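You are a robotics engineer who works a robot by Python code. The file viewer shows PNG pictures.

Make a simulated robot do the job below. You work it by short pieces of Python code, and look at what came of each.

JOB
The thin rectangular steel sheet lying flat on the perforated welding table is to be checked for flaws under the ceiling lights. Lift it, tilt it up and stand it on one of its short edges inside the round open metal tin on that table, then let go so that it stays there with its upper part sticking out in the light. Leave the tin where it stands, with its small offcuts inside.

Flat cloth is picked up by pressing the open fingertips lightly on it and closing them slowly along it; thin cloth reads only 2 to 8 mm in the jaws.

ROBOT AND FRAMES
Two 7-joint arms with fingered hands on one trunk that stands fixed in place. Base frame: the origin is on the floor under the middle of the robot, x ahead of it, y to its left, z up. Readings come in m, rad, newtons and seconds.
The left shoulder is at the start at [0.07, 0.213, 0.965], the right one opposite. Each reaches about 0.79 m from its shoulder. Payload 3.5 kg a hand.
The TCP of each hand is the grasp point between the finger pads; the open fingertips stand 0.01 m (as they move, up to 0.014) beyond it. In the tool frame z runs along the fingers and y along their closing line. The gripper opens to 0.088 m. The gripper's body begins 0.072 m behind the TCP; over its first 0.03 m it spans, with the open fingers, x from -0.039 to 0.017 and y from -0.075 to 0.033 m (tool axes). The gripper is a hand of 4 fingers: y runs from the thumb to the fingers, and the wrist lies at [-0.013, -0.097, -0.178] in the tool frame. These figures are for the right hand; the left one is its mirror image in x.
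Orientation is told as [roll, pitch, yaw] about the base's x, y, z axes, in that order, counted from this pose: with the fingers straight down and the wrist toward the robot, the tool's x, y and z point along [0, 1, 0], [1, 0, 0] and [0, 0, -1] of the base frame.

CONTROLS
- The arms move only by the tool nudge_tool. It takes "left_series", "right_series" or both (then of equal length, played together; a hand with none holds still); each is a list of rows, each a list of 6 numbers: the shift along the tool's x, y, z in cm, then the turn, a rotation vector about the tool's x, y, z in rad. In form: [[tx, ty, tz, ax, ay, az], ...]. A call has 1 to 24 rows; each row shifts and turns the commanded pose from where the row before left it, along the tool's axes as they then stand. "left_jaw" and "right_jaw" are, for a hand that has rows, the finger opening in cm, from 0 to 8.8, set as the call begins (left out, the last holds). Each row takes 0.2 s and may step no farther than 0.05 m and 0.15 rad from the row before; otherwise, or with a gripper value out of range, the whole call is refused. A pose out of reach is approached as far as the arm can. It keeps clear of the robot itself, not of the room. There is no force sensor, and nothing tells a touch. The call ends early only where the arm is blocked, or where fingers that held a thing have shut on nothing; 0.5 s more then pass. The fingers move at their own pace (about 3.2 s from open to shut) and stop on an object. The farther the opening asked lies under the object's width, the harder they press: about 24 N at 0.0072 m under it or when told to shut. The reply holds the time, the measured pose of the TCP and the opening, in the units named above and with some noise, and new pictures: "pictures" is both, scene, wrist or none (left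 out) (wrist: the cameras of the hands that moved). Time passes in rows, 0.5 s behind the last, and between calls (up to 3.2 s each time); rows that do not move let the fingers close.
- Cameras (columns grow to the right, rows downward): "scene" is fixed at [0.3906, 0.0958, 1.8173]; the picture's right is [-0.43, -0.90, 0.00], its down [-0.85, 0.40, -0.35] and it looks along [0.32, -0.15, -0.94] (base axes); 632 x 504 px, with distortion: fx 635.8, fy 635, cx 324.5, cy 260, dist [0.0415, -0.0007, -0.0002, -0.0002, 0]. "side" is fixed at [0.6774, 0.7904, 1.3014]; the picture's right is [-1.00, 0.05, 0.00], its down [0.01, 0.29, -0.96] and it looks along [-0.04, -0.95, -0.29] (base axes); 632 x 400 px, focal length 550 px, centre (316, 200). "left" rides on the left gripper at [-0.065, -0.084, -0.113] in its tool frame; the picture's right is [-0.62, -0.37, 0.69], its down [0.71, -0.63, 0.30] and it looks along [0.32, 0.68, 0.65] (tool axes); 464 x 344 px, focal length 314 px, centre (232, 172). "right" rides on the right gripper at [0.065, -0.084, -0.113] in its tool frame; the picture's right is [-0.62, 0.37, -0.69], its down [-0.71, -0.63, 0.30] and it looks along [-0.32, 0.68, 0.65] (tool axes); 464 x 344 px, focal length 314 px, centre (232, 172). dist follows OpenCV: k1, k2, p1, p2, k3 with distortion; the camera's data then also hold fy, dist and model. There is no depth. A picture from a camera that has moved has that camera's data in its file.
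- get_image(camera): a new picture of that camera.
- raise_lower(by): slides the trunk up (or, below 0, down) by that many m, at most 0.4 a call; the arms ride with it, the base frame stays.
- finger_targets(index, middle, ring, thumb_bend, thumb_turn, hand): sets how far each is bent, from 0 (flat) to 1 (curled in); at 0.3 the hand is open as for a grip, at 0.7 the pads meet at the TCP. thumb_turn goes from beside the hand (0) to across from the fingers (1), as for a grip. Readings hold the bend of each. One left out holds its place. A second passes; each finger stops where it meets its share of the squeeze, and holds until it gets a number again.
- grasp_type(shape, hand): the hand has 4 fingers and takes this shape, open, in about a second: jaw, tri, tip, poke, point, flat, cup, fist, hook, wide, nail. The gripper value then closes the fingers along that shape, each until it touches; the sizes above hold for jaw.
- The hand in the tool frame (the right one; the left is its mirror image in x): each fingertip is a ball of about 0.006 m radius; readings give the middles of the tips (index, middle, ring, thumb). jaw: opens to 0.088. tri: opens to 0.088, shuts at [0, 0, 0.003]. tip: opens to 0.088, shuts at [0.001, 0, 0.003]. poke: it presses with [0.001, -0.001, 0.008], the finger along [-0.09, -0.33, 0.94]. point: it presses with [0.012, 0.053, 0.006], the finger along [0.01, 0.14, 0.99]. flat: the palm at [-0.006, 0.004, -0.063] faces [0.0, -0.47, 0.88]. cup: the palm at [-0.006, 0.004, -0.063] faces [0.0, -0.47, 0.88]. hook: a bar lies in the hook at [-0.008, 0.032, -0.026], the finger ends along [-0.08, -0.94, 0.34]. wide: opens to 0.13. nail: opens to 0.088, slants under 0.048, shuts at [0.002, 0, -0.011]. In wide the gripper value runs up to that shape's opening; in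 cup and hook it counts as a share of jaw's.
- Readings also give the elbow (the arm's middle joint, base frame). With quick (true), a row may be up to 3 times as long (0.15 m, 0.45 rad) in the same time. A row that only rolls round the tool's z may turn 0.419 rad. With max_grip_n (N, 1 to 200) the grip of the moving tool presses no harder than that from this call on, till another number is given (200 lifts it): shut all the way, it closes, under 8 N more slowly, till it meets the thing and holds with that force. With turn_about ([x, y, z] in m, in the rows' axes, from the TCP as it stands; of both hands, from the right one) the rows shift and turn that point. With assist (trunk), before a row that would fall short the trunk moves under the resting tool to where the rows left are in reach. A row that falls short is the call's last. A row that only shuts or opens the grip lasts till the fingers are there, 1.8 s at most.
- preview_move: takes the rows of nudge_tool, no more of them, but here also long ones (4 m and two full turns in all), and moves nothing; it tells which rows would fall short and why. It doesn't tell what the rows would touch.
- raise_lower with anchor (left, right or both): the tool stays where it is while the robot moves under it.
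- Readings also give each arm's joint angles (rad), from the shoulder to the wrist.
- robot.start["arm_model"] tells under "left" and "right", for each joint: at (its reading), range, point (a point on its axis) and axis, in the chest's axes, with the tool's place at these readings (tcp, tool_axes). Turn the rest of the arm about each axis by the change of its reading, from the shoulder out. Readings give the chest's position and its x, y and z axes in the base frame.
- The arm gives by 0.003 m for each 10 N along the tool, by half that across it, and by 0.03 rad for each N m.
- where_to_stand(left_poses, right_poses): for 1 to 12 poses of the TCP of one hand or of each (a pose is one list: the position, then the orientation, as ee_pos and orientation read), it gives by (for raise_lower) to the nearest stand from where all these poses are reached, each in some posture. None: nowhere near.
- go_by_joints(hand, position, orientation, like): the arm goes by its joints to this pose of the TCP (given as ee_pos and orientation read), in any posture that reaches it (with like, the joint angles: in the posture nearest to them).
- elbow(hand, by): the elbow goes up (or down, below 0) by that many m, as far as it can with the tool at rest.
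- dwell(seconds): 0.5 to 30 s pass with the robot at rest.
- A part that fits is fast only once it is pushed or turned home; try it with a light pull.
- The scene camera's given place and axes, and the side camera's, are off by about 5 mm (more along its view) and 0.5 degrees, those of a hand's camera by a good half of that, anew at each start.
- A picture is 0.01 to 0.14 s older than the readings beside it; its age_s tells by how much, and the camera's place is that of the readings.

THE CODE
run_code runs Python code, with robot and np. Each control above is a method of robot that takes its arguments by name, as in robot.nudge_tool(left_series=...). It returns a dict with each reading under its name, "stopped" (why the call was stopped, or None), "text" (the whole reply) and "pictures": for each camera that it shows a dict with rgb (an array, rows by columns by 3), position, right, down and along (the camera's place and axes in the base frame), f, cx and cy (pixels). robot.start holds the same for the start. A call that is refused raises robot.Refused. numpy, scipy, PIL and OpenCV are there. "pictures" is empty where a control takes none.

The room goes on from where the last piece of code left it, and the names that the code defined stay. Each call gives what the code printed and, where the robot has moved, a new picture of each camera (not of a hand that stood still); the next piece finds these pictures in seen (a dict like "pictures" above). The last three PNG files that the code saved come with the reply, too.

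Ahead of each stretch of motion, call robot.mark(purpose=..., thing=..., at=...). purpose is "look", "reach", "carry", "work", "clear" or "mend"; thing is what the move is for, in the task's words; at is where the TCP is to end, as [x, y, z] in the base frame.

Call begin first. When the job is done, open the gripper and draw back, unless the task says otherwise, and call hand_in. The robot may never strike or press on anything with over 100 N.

Request:
begin()

```text
The code runs in /workdir/runs/start0.
time_s: 0.0
left_ee_pos: [0.5001, 0.257, 1.2459]
left_orientation: [0.001, -0.002, 0.0]
left_finger_gap: 0.0876
left_shape: jaw
left_bend: [0.3, 0.3, 0.3, 0.3, 0.97]
left_fingertips: [[-0.0053, 0.0488, 0.0016], [0.0098, 0.0499, 0.003], [0.0232, 0.0497, -0.0003], [-0.0001, -0.0501, 0.0008]]
left_joint angles: [2.796, 0.016, -0.016, 0.572, 0.681, -1.578, -0.703]
left_elbow: [0.1961, 0.2188, 1.2321]
right_ee_pos: [0.5216, -0.2082, 1.2564]
right_orientation: [0.0, 0.003, -0.003]
right_finger_gap: 0.0873
right_shape: jaw
right_bend: [0.3, 0.3, 0.3, 0.3, 0.97]
right_fingertips: [[0.0044, 0.0487, 0.0023], [-0.0092, 0.0506, 0.0028], [-0.0233, 0.05, -0.0006], [-0.0002, -0.0501, 0.0013]]
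right_joint angles: [2.644, -0.035, -0.038, 0.297, 0.354, -1.709, -0.333]
right_elbow: [0.2365, -0.2042, 1.2121]
trunk travel left (down, up): [-0.528, 0.312]
chest position: [0.0018, -0.0, 0.9649]
chest axes: [[1.0, -0.0002, -0.0029], [0.0002, 1.0, -0.0001], [0.0029, 0.0001, 1.0]]
at 0 s; pictures: scene, right, left, side
```

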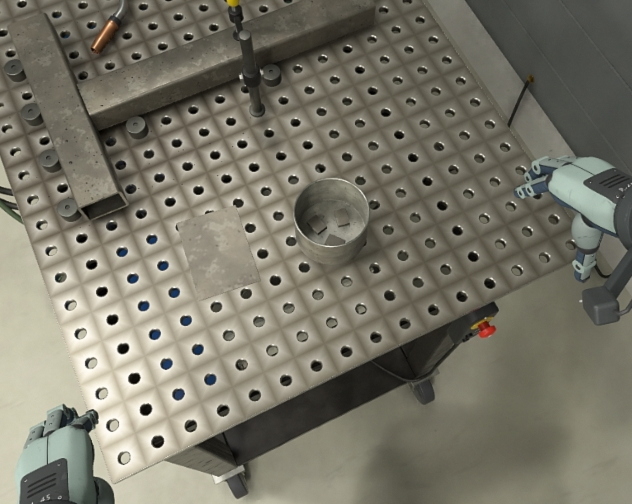

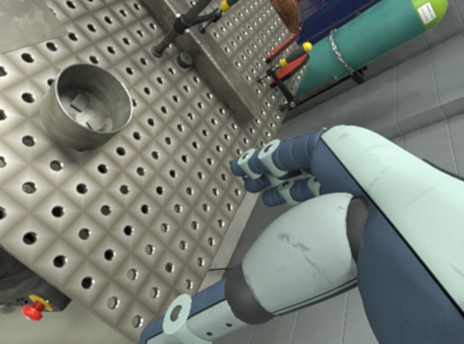

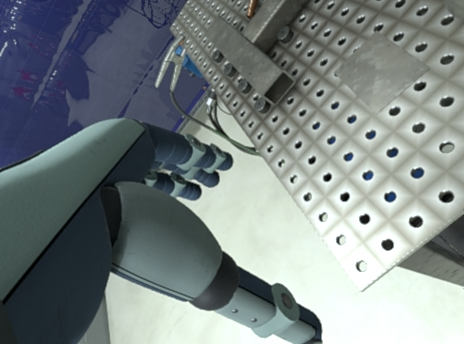

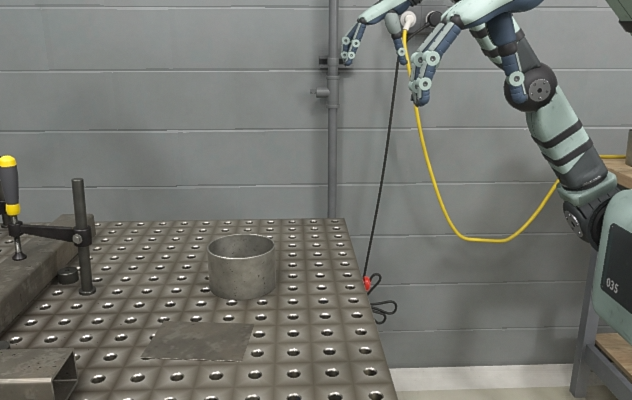

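```python
import numpy as np, cv2
from PIL import Image
s=robot.start
print(s.keys())
for k,v in s['pictures'].items():
    print(k,{a:b for a,b in v.items() if a!='rgb'})
print(s['arm_model'])
def save(p,name,box=None,sc=3):
    im=Image.fromarray(p['rgb'] if isinstance(p,dict) else p)
    if box: im=im.crop(box)
    im=im.resize((int(im.width*sc),int(im.height*sc)),Image.BICUBIC); im.save(name)
P=s['pictures']
save(P['scene'],'a.png',(160,160,400,320),5)
save(P['side'],'b.png',(120,210,320,380),6)
save(P['left'],'c.png',(300,0,464,140),6)
```

```text
dict_keys(['stopped', 'text', 'time_s', 'left_ee_pos', 'left_orientation', 'left_finger_gap', 'left_shape', 'left_bend', 'left_fingertips', 'left_joint angles', 'left_elbow', 'right_ee_pos', 'right_orientation', 'right_finger_gap', 'right_shape', 'right_bend', 'right_fingertips', 'right_joint angles', 'right_elbow', 'trunk travel left (down, up)', 'chest position', 'chest axes', 'pictures', 'arm_model'])
scene {'position': array([0.3906, 0.0958, 1.8173]), 'right': array([-0.4288, -0.9034,  0.    ]), 'down': array([-0.8454,  0.4013, -0.3525]), 'along': array([ 0.3185, -0.1512, -0.9358]), 'f': 635.8, 'cx': 324.5, 'cy': 260.0, 'fy': 635.0, 'dist': array([ 0.0415, -0.0007, -0.0002, -0.0002,  0.    ]), 'model': 'radial', 'age_s': 0.042}
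right {'position': array([ 0.4385, -0.1441,  1.3691]), 'right': array([ 0.3681, -0.6208,  0.6922]), 'down': array([-0.6313, -0.7134, -0.3041]), 'along': array([ 0.6825, -0.3251, -0.6546]), 'f': 313.5, 'cx': 232.0, 'cy': 172.0, 'age_s': 0.041}
left {'position': array([0.4161, 0.1925, 1.3588]), 'right': array([-0.3694, -0.6191, -0.693 ]), 'down': array([-0.6305,  0.7149, -0.3026]), 'along': array([ 0.6827,  0.3252, -0.6544]), 'f': 313.5, 'cx': 232.0, 'cy': 172.0, 'age_s': 0.013}
side {'position': array([0.6774, 0.7904, 1.3014]), 'right': array([-0.9989,  0.0462,  0.    ]), 'down': array([ 0.0136,  0.2936, -0.9558]), 'along': array([-0.0441, -0.9548, -0.2939]), 'f': 549.5, 'cx': 316.0, 'cy': 200.0, 'age_s': 0.044}
{'left': {'at': [2.79619, 0.01623, -0.01588, 0.57194, 0.68103, -1.57743, -0.70354], 'range': [[-1.15192, 2.96706], [-0.40143, 2.56563], [-2.56563, 2.56563], [0.03491, 2.51327], [-1.46608, 1.46608], [-2.00713, 2.00713], [-3.00197, 3.00197]], 'point': [[0.0672, 0.1453, 0.0004], [0.0672, 0.2128, 0.0004], [0.097, 0.2142, 0.0838], [0.1936, 0.218, 0.2686], [0.3515, 0.2228, 0.4266], [0.3951, 0.2695, 0.4605], [0.4284, 0.2695, 0.4167]], 'axis': [[0.0, -1.0, -0.0001], [-0.9419, 0.0, 0.3359], [-0.3359, -0.0161, -0.9418], [-0.0204, 0.9997, -0.0099], [-0.61, -0.0046, 0.7924], [0.5146, -0.7628, 0.3917], [-0.606, -0.0003, 0.7955]], 'slides': [False, False, False, False, False, False, False], 'tcp': [0.4929, 0.257, 0.2831], 'tool_axes': [[0.0001, 1.0, 0.0004], [1.0, -0.0001, 0.0052], [0.0052, 0.0004, -1.0]]}, 'right': {'at': [2.64487, -0.03508, -0.0377, 0.29688, 0.3543, -1.70903, -0.33406], 'range': [[-1.15192, 2.96706], [-0.40143, 2.56563], [-2.56563, 2.56563], [0.03491, 2.51327], [-1.46608, 1.46608], [-2.00713, 2.00713], [-3.00197, 3.00197]], 'point': [[0.0672, -0.1455, 0.0003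], [0.0672, -0.213, 0.0003], [0.1092, -0.2099, 0.0782], [0.2325, -0.2038, 0.2463], [0.3696, -0.1975, 0.4227], [0.4174, -0.221, 0.4716], [0.4507, -0.2211, 0.4278]], 'axis': [[0.0, -1.0, -0.0001], [0.8805, 0.0001, -0.474], [0.4738, 0.035, 0.88], [0.0166, 0.9987, -0.0486], [0.7034, -0.0462, -0.7093], [-0.2621, -0.9444, -0.1983], [0.6056, -0.001, -0.7958]], 'slides': [False, False, False, False, False, False, False], 'tcp': [0.5152, -0.2086, 0.2942], 'tool_axes': [[0.0012, 1.0, -0.0003], [1.0, -0.0012, 0.0048], [0.0048, -0.0003, -1.0]]}}
at 0 s; pictures: a.png, b.png, c.png
```

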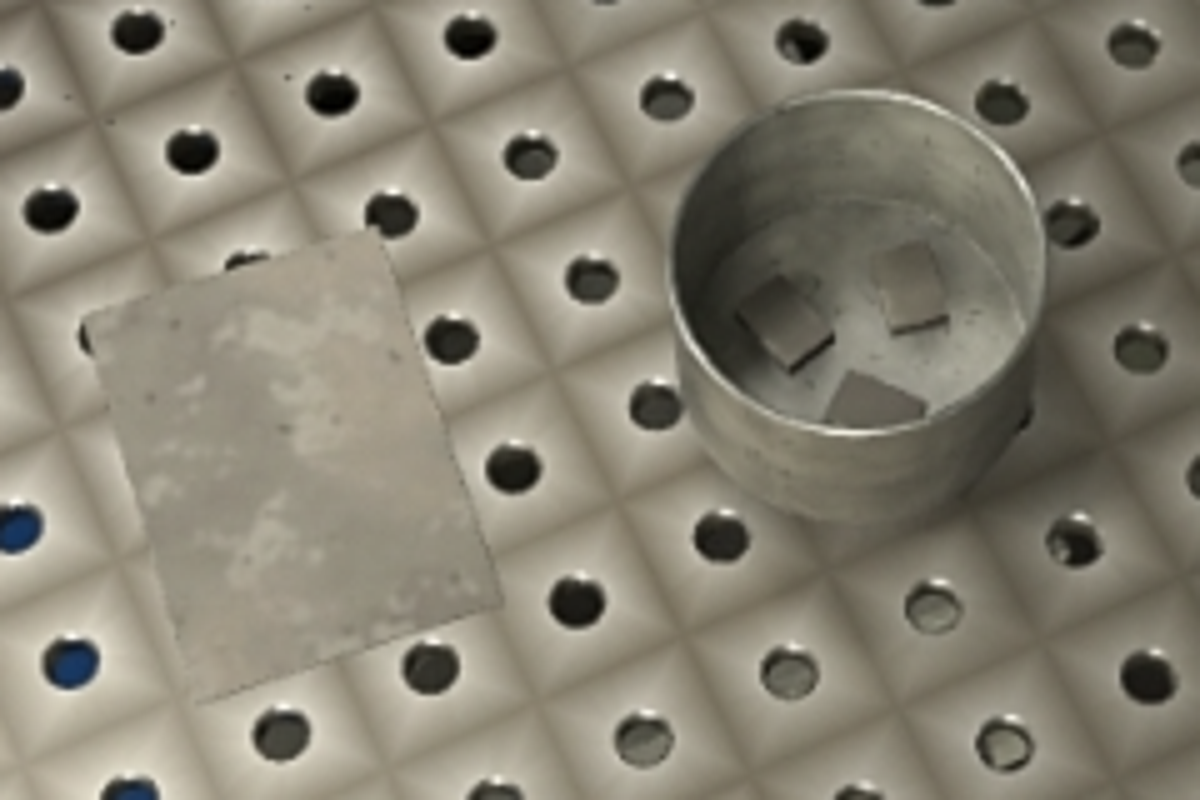

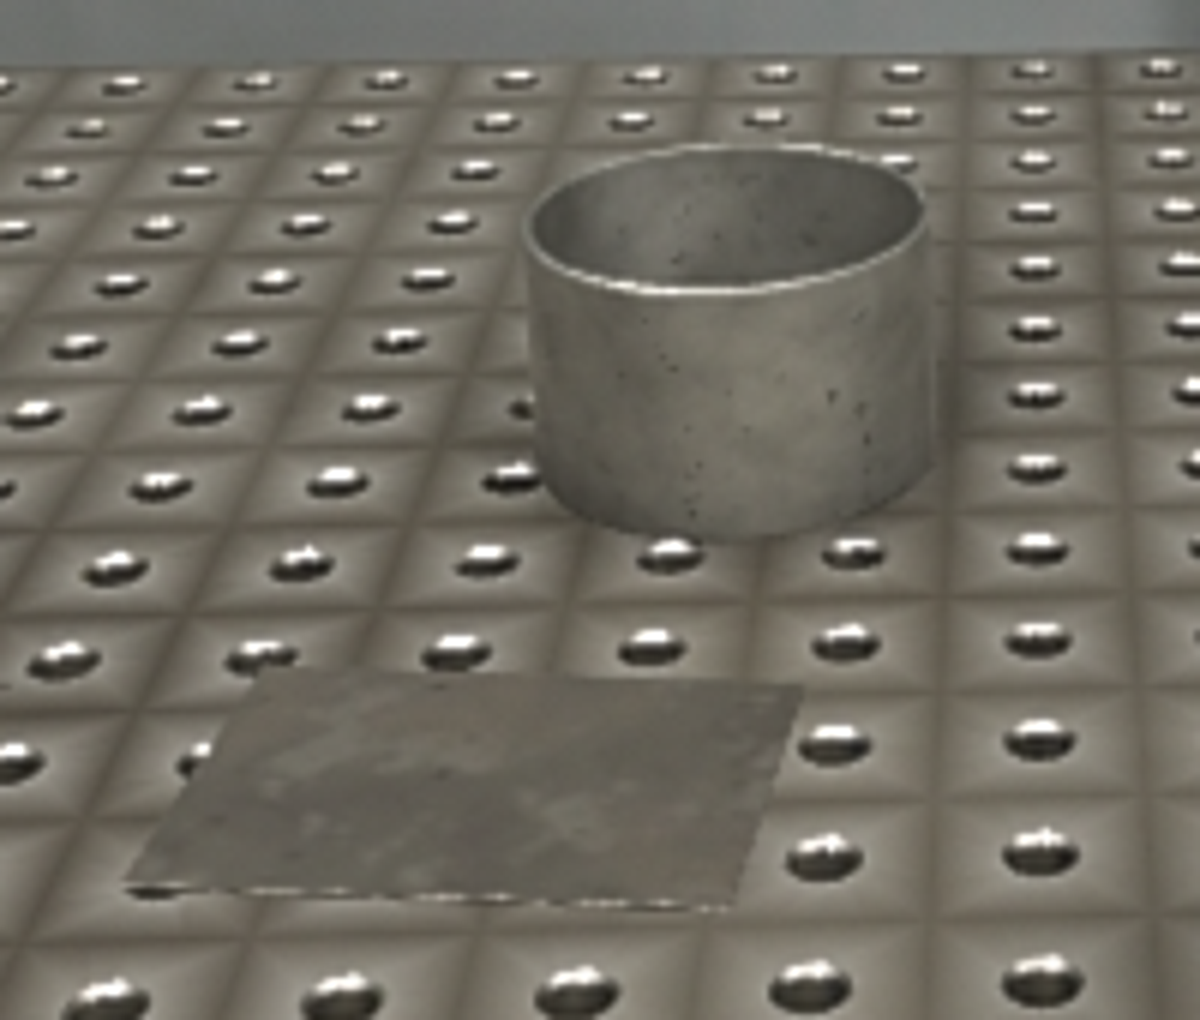

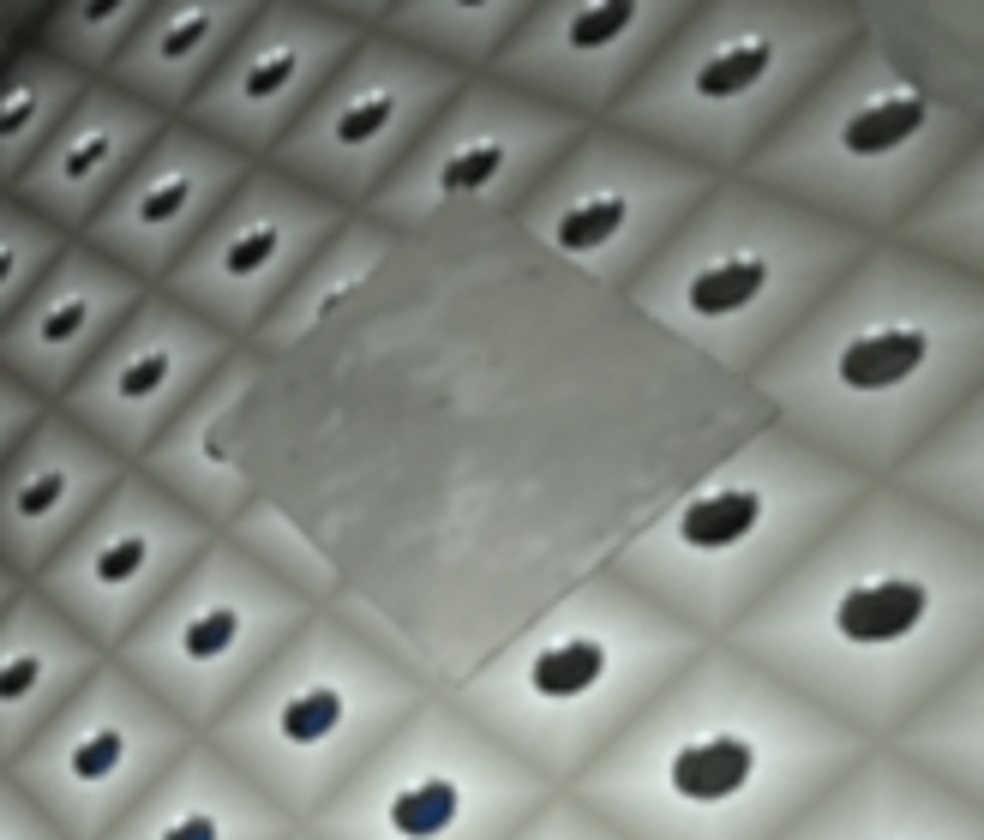

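```python
def ray(c,u,v):
    x=(u-c['cx'])/c['f']; y=(v-c['cy'])/c.get('fy',c['f'])
    if 'dist' in c:
        K=np.array([[c['f'],0,c['cx']],[0,c['fy'],c['cy']],[0,0,1]])
        x,y=cv2.undistortPoints(np.array([[[u,v]]],float),K,np.array(c['dist']))[0,0]
    d=c['along']+x*c['right']+y*c['down']
    return np.array(c['position']),d/np.linalg.norm(d)
def proj(c,p):
    d=np.array(p)-c['position']; z=d@c['along']; x=d@c['right']/z; y=d@c['down']/z
    if 'dist' in c:
        k1,k2,p1,p2,k3=c['dist']; r=x*x+y*y; f=1+k1*r+k2*r*r
        x,y=x*f+2*p1*x*y+p2*(r+2*x*x), y*f+p1*(r+2*y*y)+2*p2*x*y
    return np.array([c['cx']+c['f']*x,c['cy']+c.get('fy',c['f'])*y])
def tri(rs):
    A=np.zeros((3,3));b=np.zeros(3)
    for o,d in rs:
        M=np.eye(3)-np.outer(d,d);A+=M;b+=M@o
    p=np.linalg.solve(A,b)
    return p,[round(float(np.linalg.norm(np.cross(p-o,d))),4) for o,d in rs]
def onz(c,u,v,z):
    o,d=ray(c,u,v); return o+d*(z-o[2])/d[2]
sc=np.array([(83,316),(377,227),(502,604),(195,705)])/5+[160,160]
sd=np.array([(125,884),(268,666),(803,686),(733,908)])/6+[120,210]
lf=np.array([(212,438),(460,186),(780,410),(455,686)])/6+[300,0]
C=[]
for a,b,c in zip(sc,sd,lf):
    p,e=tri([ray(P['scene'],*a),ray(P['side'],*b),ray(P['left'],*c)]);C.append(p);print(p.round(4),e)
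C=np.array(C)
print([np.linalg.norm(C[i]-C[(i+1)%4]) for i in range(4)])
save(P['scene'],'a.png',None,2.2)
save(P['side'],'b.png',None,2.2)
save(P['right'],'c.png',None,3)
```

```text
[0.8789 0.1306 0.8768] [0.0078, 0.006, 0.0027]
[0.8681 0.0332 0.8777] [0.0085, 0.0055, 0.0039]
[0.7317 0.0476 0.8766] [0.0089, 0.0056, 0.0038]
[0.7415 0.1465 0.8779] [0.0089, 0.0052, 0.004]
[np.float64(0.09803617619624468), np.float64(0.13724606260299496), np.float64(0.09937467518593948), np.float64(0.13830187033772545)]
at 0 s; pictures: a.png, b.png, c.png
```

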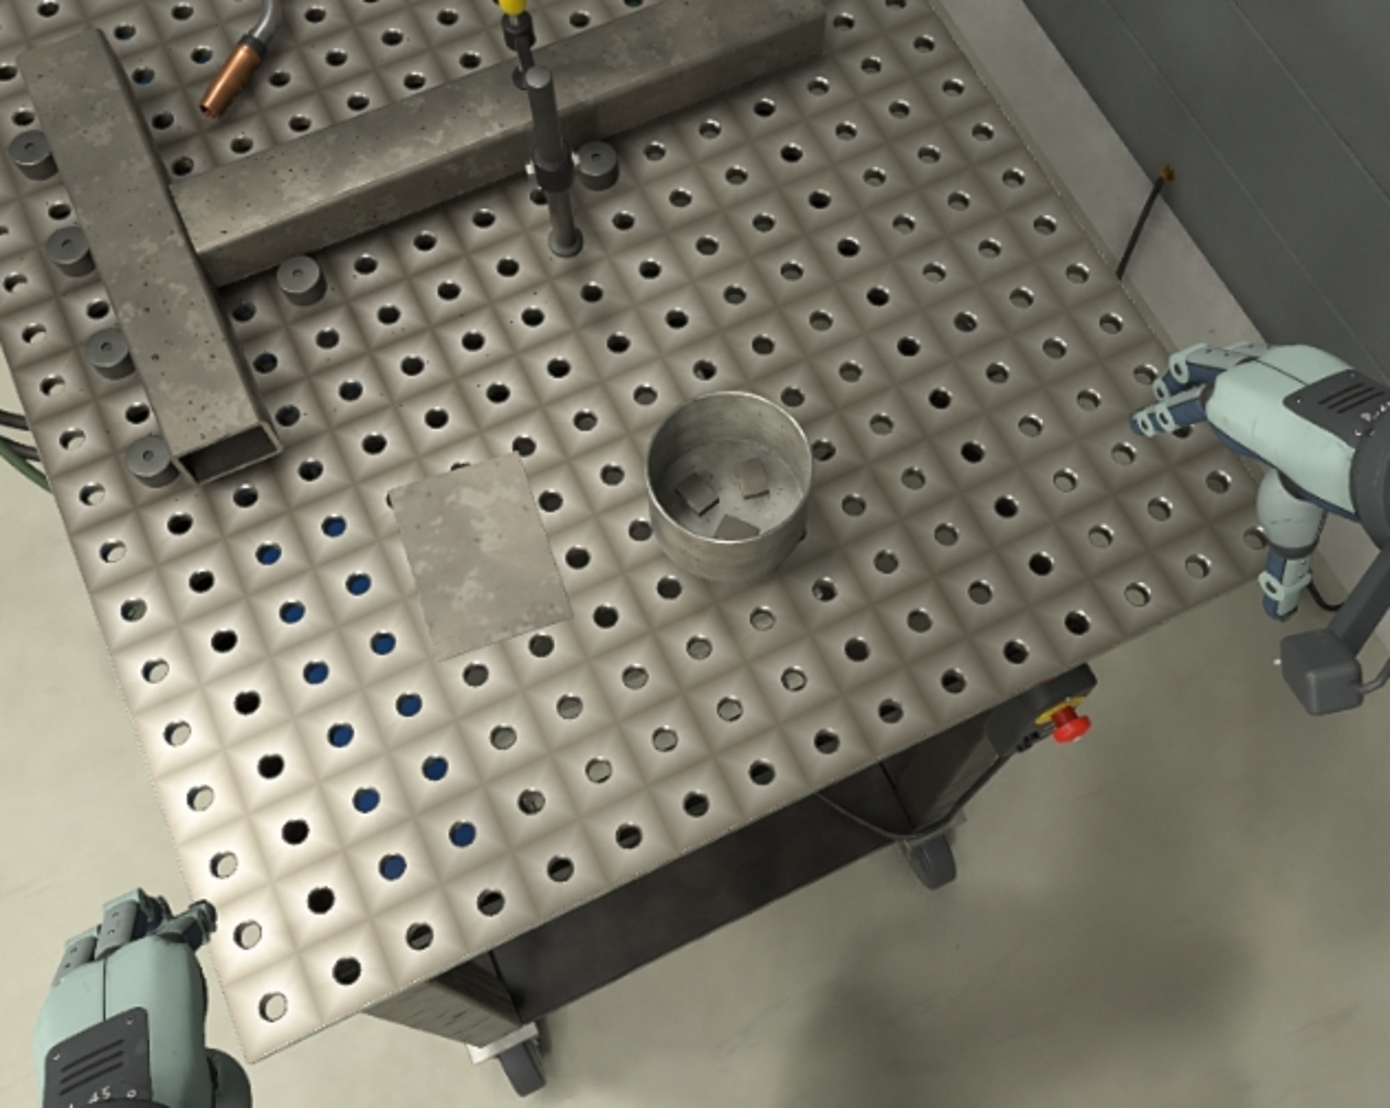

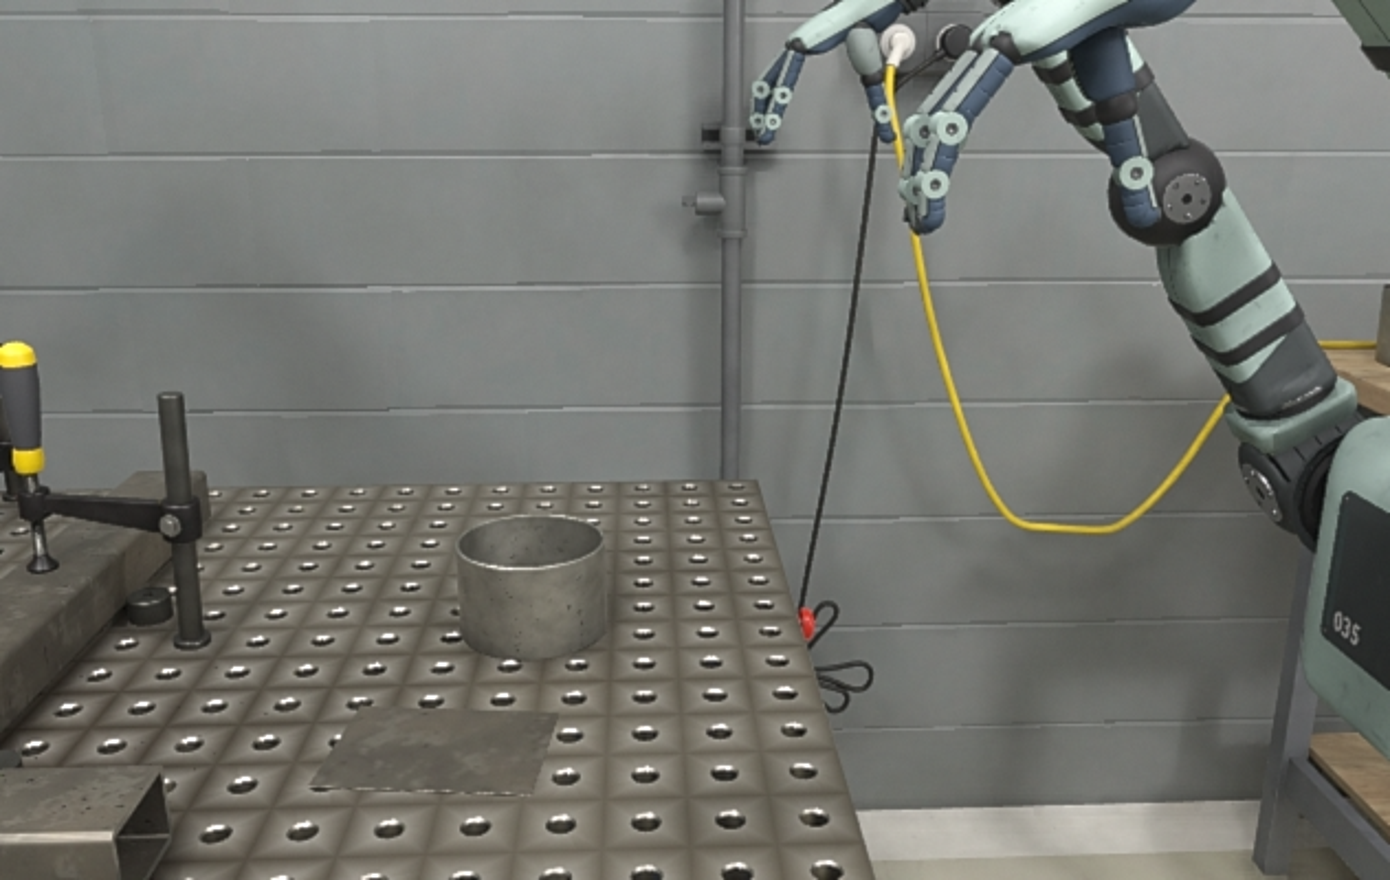

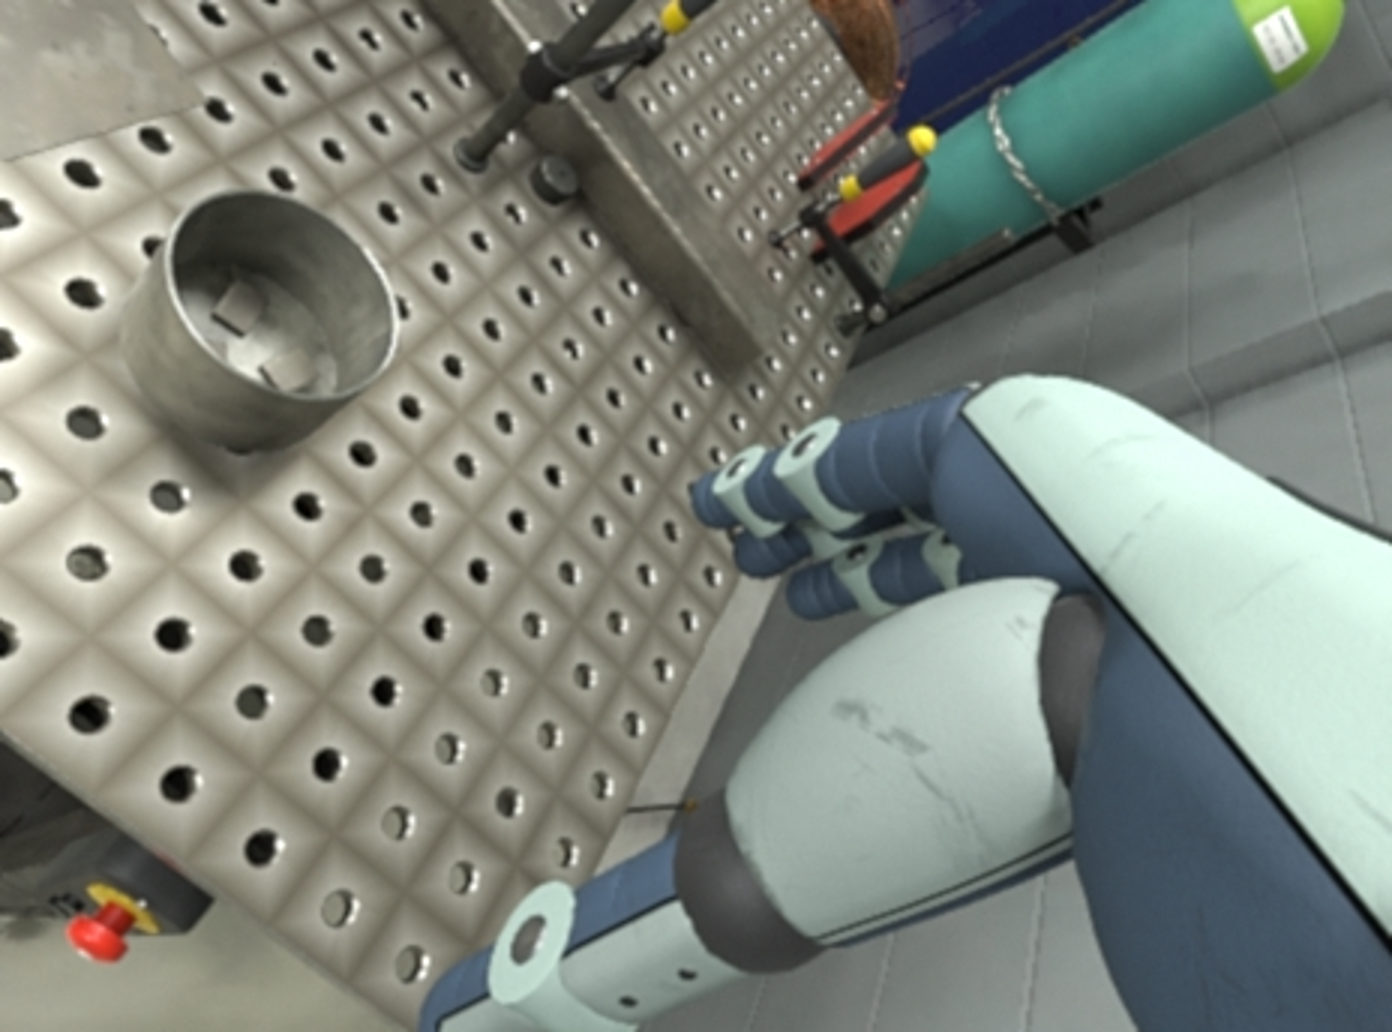

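```python
def projN(c,p):
    d=np.array(p)-c['position']; z=d@c['along']; x=d@c['right']/z; y=d@c['down']/z
    if 'dist' in c:
        k1,k2,p1,p2,k3=c['dist']; r=x*x+y*y; f=1+k1*r+k2*r*r
        x,y=x*f+2*p1*x*y+p2*(r+2*x*x), y*f+p1*(r+2*y*y)+2*p2*x*y
    return np.stack([c['cx']+c['f']*x,c['cy']+c.get('fy',c['f'])*y],-1)
def rect(c,z,x0=0.5,x1=1.1,y0=-0.45,y1=0.4,res=0.001,img=None):
    xs=np.arange(x1,x0,-res); ys=np.arange(y1,y0,-res)
    X,Y=np.meshgrid(xs,ys,indexing='ij')
    uv=projN(c,np.stack([X,Y,np.full_like(X,z)],-1))-0.5
    return cv2.remap(c['rgb'] if img is None else img,uv[...,0].astype('f4'),uv[...,1].astype('f4'),cv2.INTER_CUBIC)
def avg(cam,n=6):
    L=[robot.get_image(camera=cam)['pictures'][cam] for i in range(n)]
    c=dict(L[-1]); c['rgb']=np.mean([l['rgb'].astype(float) for l in L],0).round().astype('u1')
    for k in ['position','right','down','along']: c[k]=np.mean([l[k] for l in L],0)
    return c
P0={k:avg(k,4) for k in P}
R_={k:rect(P0[k],0.877) for k in P0}
Image.fromarray(np.vstack([np.hstack([R_['scene'],R_['side']]),np.hstack([R_['left'],R_['right']])])).save('a.png')
```

```text
at 0 s; pictures: a.png
```

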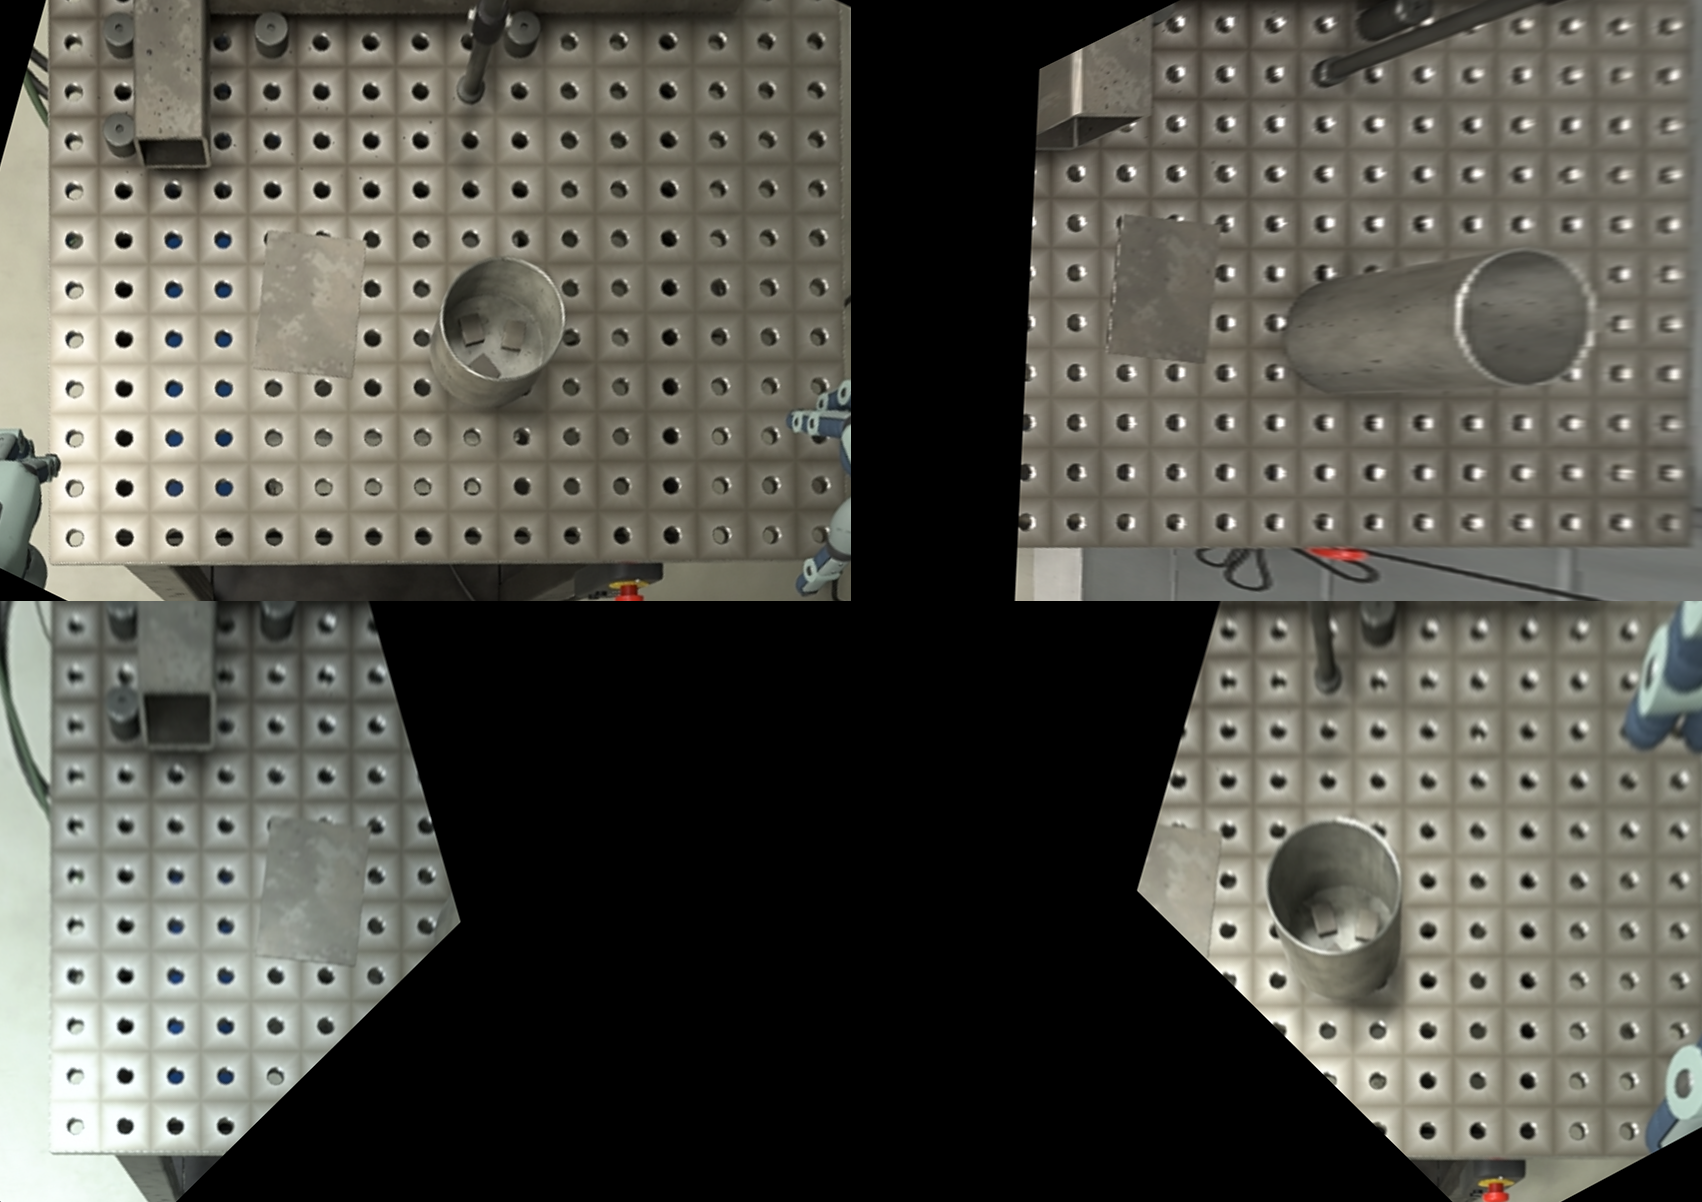

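```python
from scipy.optimize import least_squares
from scipy.spatial.transform import Rotation as Ro
from scipy.ndimage import gaussian_filter, gaussian_filter1d
def crossings(c,z,ex,ey,w=7,thr=0.12):
    im=rect(c,z); g=np.log(im.astype(float).mean(2)+5)
    gx=gaussian_filter(g,(2.2,8),order=(2,0)); gy=gaussian_filter(g,(8,2.2),order=(0,2))
    yy,xx=np.mgrid[-13:14,-13:14]; T=np.minimum(abs(xx),abs(yy))**0.6; T=(T-T.mean())/T.std()
    out=[]
    for i in range(1,10):
        for j in range(1,16):
            r=int(round((1.1-(ex+0.05*i))*1000)); q=int(round((0.4-(ey-0.05*j))*1000))
            if r<25 or r>575 or q<25 or q>825: continue
            if im[r-22:r+23,q-22:q+23].sum(2).min()==0: continue
            a=gx[r-w:r+w+1,q]; b=gy[r,q-w:q+w+1]; ia=a.argmax(); ib=b.argmax()
            if ia in(0,2*w) or ib in (0,2*w): continue
            sub=lambda a,k:k+0.5*(a[k-1]-a[k+1])/(a[k-1]-2*a[k]+a[k+1])
            rr=r-w+sub(a,ia); qq=q-w+sub(b,ib)
            pt=cv2.getRectSubPix(g.astype('f4'),(27,27),(qq,rr)); n=((pt-pt.mean())/pt.std()*T).mean()
            if n<0.7: continue
            out.append((i,j,*proj(c,[1.1-rr/1000,0.4-qq/1000,z])))
    return np.array(out)
ex0={'scene':0.535,'side':0.552,'left':0.549,'right':0.545}
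OB={k:crossings(P0[k],0.877,ex0[k],0.351) for k in P0}
print({k:len(v) for k,v in OB.items()})
def adj(c,d):
    c=dict(c); M=np.stack([c['right'],c['down'],c['along']],1); U,_,V=np.linalg.svd(M); M=U@V
    c['position']=c['position']+M@d[:3]; M=M@Ro.from_rotvec(d[3:6]).as_matrix()
    c['right'],c['down'],c['along']=M.T; return c
def gridp(t,i,j):
    c,s_=np.cos(t[3]),np.sin(t[3]); a=0.05*i;b=-0.05*j
    return np.stack([t[0]+c*a-s_*b,t[1]+s_*a+c*b,t[2]+0*a],-1)
names=['scene','side','left','right']
views=[(k,P0[k],OB[k]) for k in names]
def bundle(views,extra=None):
    def res(x):
        r=[]
        for k,c,o in views:
            d=x[4+6*names.index(k):][:6]
            r.append(((projN(adj(c,d),gridp(x[:4],o[:,0],o[:,1]))-o[:,2:])/0.4).ravel())
        for n,k in enumerate(names):
            f=1 if n<2 else 0.55
            r.append(x[4+6*n:][:6]/(f*np.array([.004,.004,.007,.007,.007,.007])))
        if extra: r.append(extra(x))
        return np.concatenate(r)
    S=least_squares(res,np.r_[0.546,0.35,0.877,0,np.zeros(24)],x_scale=0.001)
    print('table',S.x[:4].round(4),'sd',np.sqrt(np.diag(np.linalg.inv(S.jac.T@S.jac)))[:4].round(4),'rms',np.sqrt(np.mean(S.fun**2)))
    D={k:S.x[4+6*n:][:6] for n,k in enumerate(names)}
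    for k in D: print(k,D[k].round(4))
    return S.x[:4],D
TB,D=bundle(views)
Q0={k:adj(P0[k],D[k]) for k in names}
R_={k:rect(Q0[k],TB[2],0.68,0.9,-0.17,0.17,0.0004) for k in P0}
Image.fromarray(np.vstack([np.hstack([R_['scene'],R_['side']]),np.hstack([R_['left'],R_['right']])])).save('a.png')
```

```text
{'scene': 94, 'right': 60, 'left': 40, 'side': 75}
table [ 0.5498  0.3483  0.8782 -0.0016] sd [0.0018 0.0016 0.0018 0.0022] rms 0.20126822820171178
scene [-0.0011 -0.0005 -0.0025  0.0111  0.0008  0.0066]
side [ 0.003  -0.0003 -0.0005  0.0033  0.0006  0.0008]
left [ 0.0011 -0.0003 -0.0009  0.001   0.0001 -0.0005]
right [ 0.0001 -0.0012  0.0016  0.0018  0.0035  0.0008]
at 0 s; pictures: a.png
```

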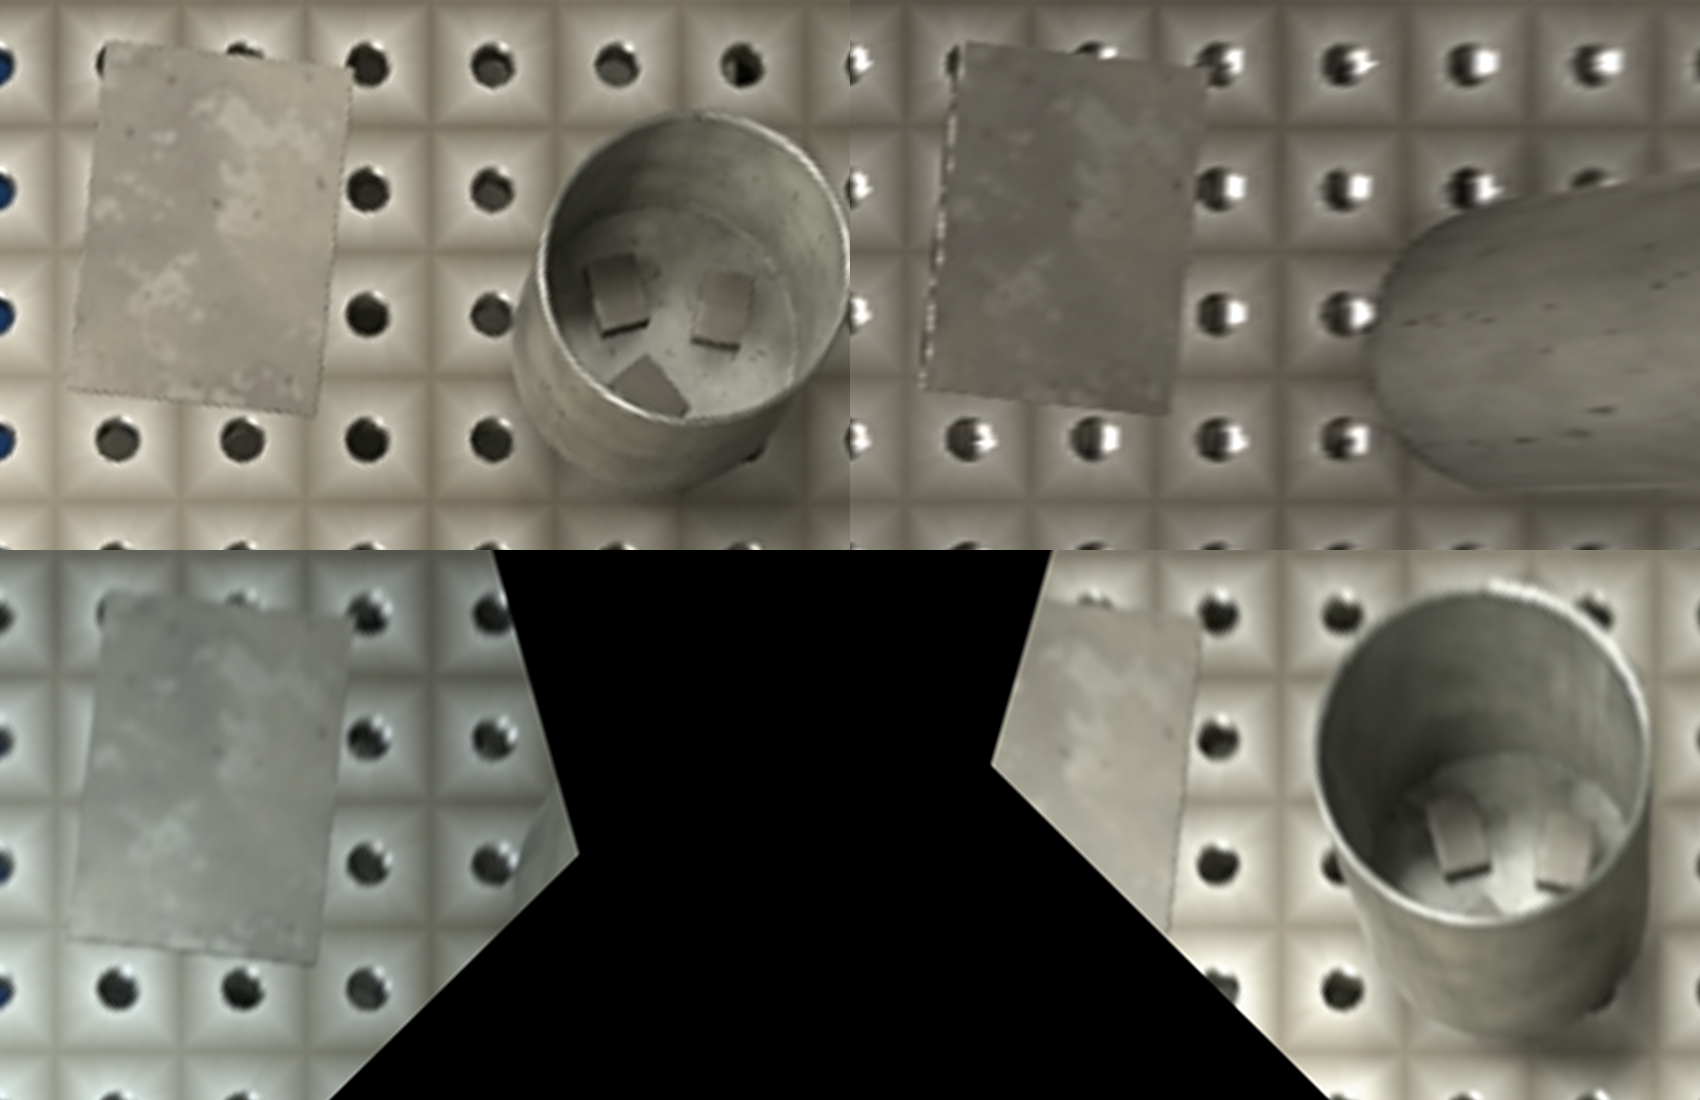

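```python
ZT=TB[2]
cs=np.array([(106,41),(353,68),(315,416),(68,388)])
C=np.c_[0.9-cs[:,1]*0.0004,0.17-cs[:,0]*0.0004]
print(C,C.mean(0),[np.linalg.norm(C[i]-C[(i+1)%4]) for i in range(4)],np.degrees(np.arctan2(*(C[0]-C[3])[::-1])))
rs=np.array([(670,275),(850,91),(1045,260),(860,433),(722,385),(1008,165),(735,137),(985,380)])/5+160
rd=np.array([(527,228),(760,146),(927,208),(700,291),(600,280),(860,262)])/6+[120,210]
rr_=np.array([(165,260),(245,192),(396,320),(305,398),(205,345),(350,235)])/3
def res(x):
    return [np.linalg.norm(onz(Q0[k],*p,x[2])[:2]-x[:2])-x[3] for k,ps in(('scene',rs),('side',rd),('right',rr_)) for p in ps]
S=least_squares(res,[0.76,-0.09,0.95,0.056]);print(S.x,S.fun.round(4)); TIN=S.x
AM=s['arm_model']
def fk(h,q,full=False):
    m=AM[h]; R=np.eye(3); t=np.zeros(3); pts=[]
    for i in range(7):
        p=np.array(m['point'][i]); a=np.array(m['axis'][i]); a/=np.linalg.norm(a)
        pts.append(R@p+t)
        Ri=Ro.from_rotvec(a*(q[i]-m['at'][i])).as_matrix(); t=R@(p-Ri@p)+t; R=R@Ri
    o=(R@np.array(m['tcp'])+t, R@np.array(m['tool_axes']).T)
    return (*o,np.array(pts)) if full else o
R0=np.array([[0,1,0],[1,0,0],[0,0,-1.]]).T
def o2R(o): return Ro.from_euler('xyz',o).as_matrix()@R0
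def R2o(R): return Ro.from_matrix(R@R0.T).as_euler('xyz')
for h in('left','right'):
    p,R,pts=fk(h,[np.pi/2,0,0,0.035,0,0,0],True);print(h,p.round(3),R.round(2),pts.round(3))
save(rect(Q0['scene'],ZT+0.006,0.70,0.83,-0.16,-0.03,0.0002),'a.png',None,1)
save(P0['side'],'b.png',(320,0,632,160),4)
save(P0['left'],'c.png',None,3)
```

```text
[[0.8836 0.1276]
 [0.8728 0.0288]
 [0.7336 0.044 ]
 [0.7448 0.1428]] [0.8087 0.0858] [np.float64(0.09938853052540825), np.float64(0.14002742588507439), np.float64(0.09943279137186081), np.float64(0.13962979624707617)] -6.249562622645011
[ 0.76080094 -0.09163635  0.95346807  0.05629226] [ 0.0003  0.001   0.0003  0.0004  0.0014 -0.0003 -0.0006 -0.0015  0.0004
 -0.001   0.     -0.0003  0.     -0.0022  0.0015 -0.001   0.0004  0.0011
  0.0006 -0.0004]
left [ 0.856  0.2   -0.044] [[ 0.    0.63  0.78]
 [ 1.   -0.    0.  ]
 [ 0.    0.78 -0.63]] [[ 0.067  0.145  0.   ]
 [ 0.067  0.213  0.   ]
 [ 0.156  0.213  0.001]
 [ 0.362  0.213 -0.028]
 [ 0.585  0.213 -0.006]
 [ 0.657  0.213 -0.008]
 [ 0.712  0.213 -0.01 ]]
right [ 0.856 -0.2   -0.044] [[-0.    0.63  0.78]
 [ 1.    0.    0.  ]
 [-0.    0.78 -0.63]] [[ 0.067 -0.146  0.   ]
 [ 0.067 -0.213  0.   ]
 [ 0.156 -0.213  0.   ]
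 [ 0.362 -0.213 -0.028]
 [ 0.585 -0.213 -0.006]
 [ 0.657 -0.213 -0.008]
 [ 0.712 -0.213 -0.01 ]]
at 0 s; pictures: a.png, b.png, c.png
```

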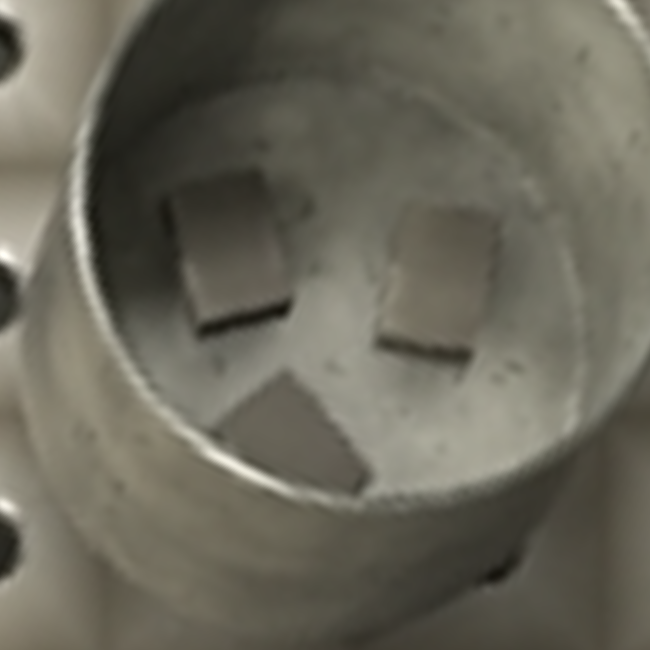

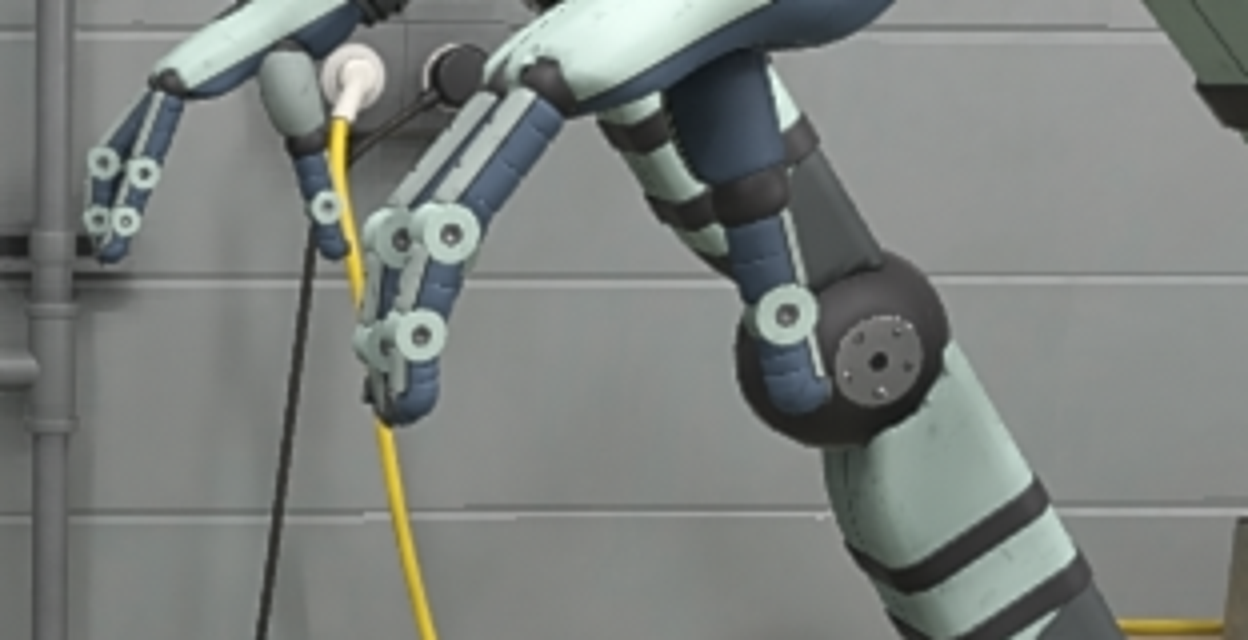

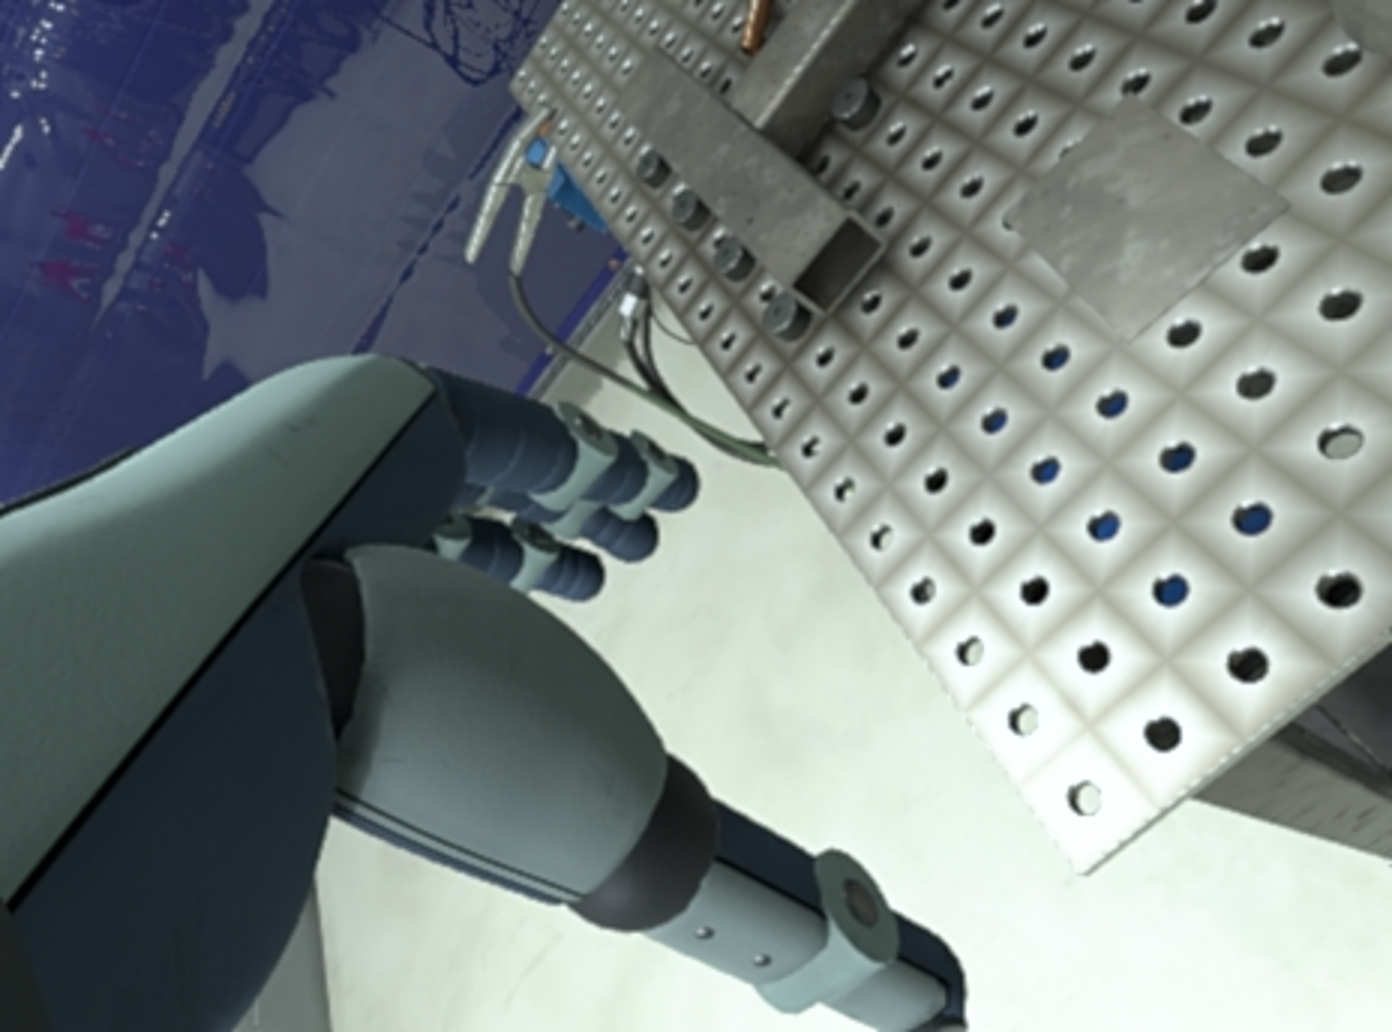

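```python
from scipy.spatial.transform import Slerp, RotationSpline
from scipy.interpolate import CubicSpline, PchipInterpolator
def RP(pitch,yaw=0,roll=0):
    # pitch: fingers swung forward from straight down (deg)
    return Ro.from_euler('z',yaw,degrees=True).as_matrix()@Ro.from_euler('x',roll,degrees=True).as_matrix()@Ro.from_euler('y',-pitch,degrees=True).as_matrix()@R0
CMD={h:(np.array(s[h+'_ee_pos']),o2R(s[h+'_orientation'])) for h in('left','right')}
def rows(start,poses):
    p,R=start;out=[]
    for q,Q in poses:
        out.append([float(v) for v in np.r_[R.T@(np.array(q)-p)*100,Ro.from_matrix(R.T@Q).as_rotvec()]]);p,R=np.array(q),Q
    return out
def pv(h,poses):
    r=robot.preview_move(**{h+'_series':rows(CMD[h],poses)});print(r['text']);return r
r=pv('left',[([0.72,0.10,0.98],RP(15,-6)),([0.765,0.08,0.875],RP(15,-6)),([0.52,0.03,0.875],RP(15,-6)),([0.48,0.25,1.0],RP(15,-6))])
print(r.keys())
r=pv('right',[([0.46,-0.05,1.0],RP(60,0)),([0.46,0.04,0.88],RP(90,-6)),([0.53,0.035,0.88],RP(90,-6)),([0.53,0.035,0.93],RP(90,-6)),([0.62,-0.03,1.06],RP(50,-6)),([0.725,-0.088,1.07],RP(15,-6)),([0.733,-0.089,0.98],RP(15,-6))])
```

```text
every row is in reach
left fingertips at the last pose, as now bent (base frame): [[0.525, 0.24, 1.01], [0.528, 0.254, 1.009], [0.529, 0.268, 1.012], [0.43, 0.255, 0.986]]
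dict_keys(['stopped', 'text', 'every row is in reach', 'left fingertips at the last pose, as now bent (base frame)', 'pictures'])
right hand would fall short: row 1, 2, 3, 4, 5 (row 1: joint 1, 4, 5 at its end (1 is at the shoulder); short by 0.01 m and 0.035 rad; another posture of the arm reaches the last pose; with assist the robot looks for a place from which the rows are in reach)
right fingertips at the last pose, as now bent (base frame): [[0.781, -0.089, 0.991], [0.781, -0.103, 0.99], [0.778, -0.117, 0.993], [0.685, -0.084, 0.966]]
at 0 s; pictures: scene, side
```

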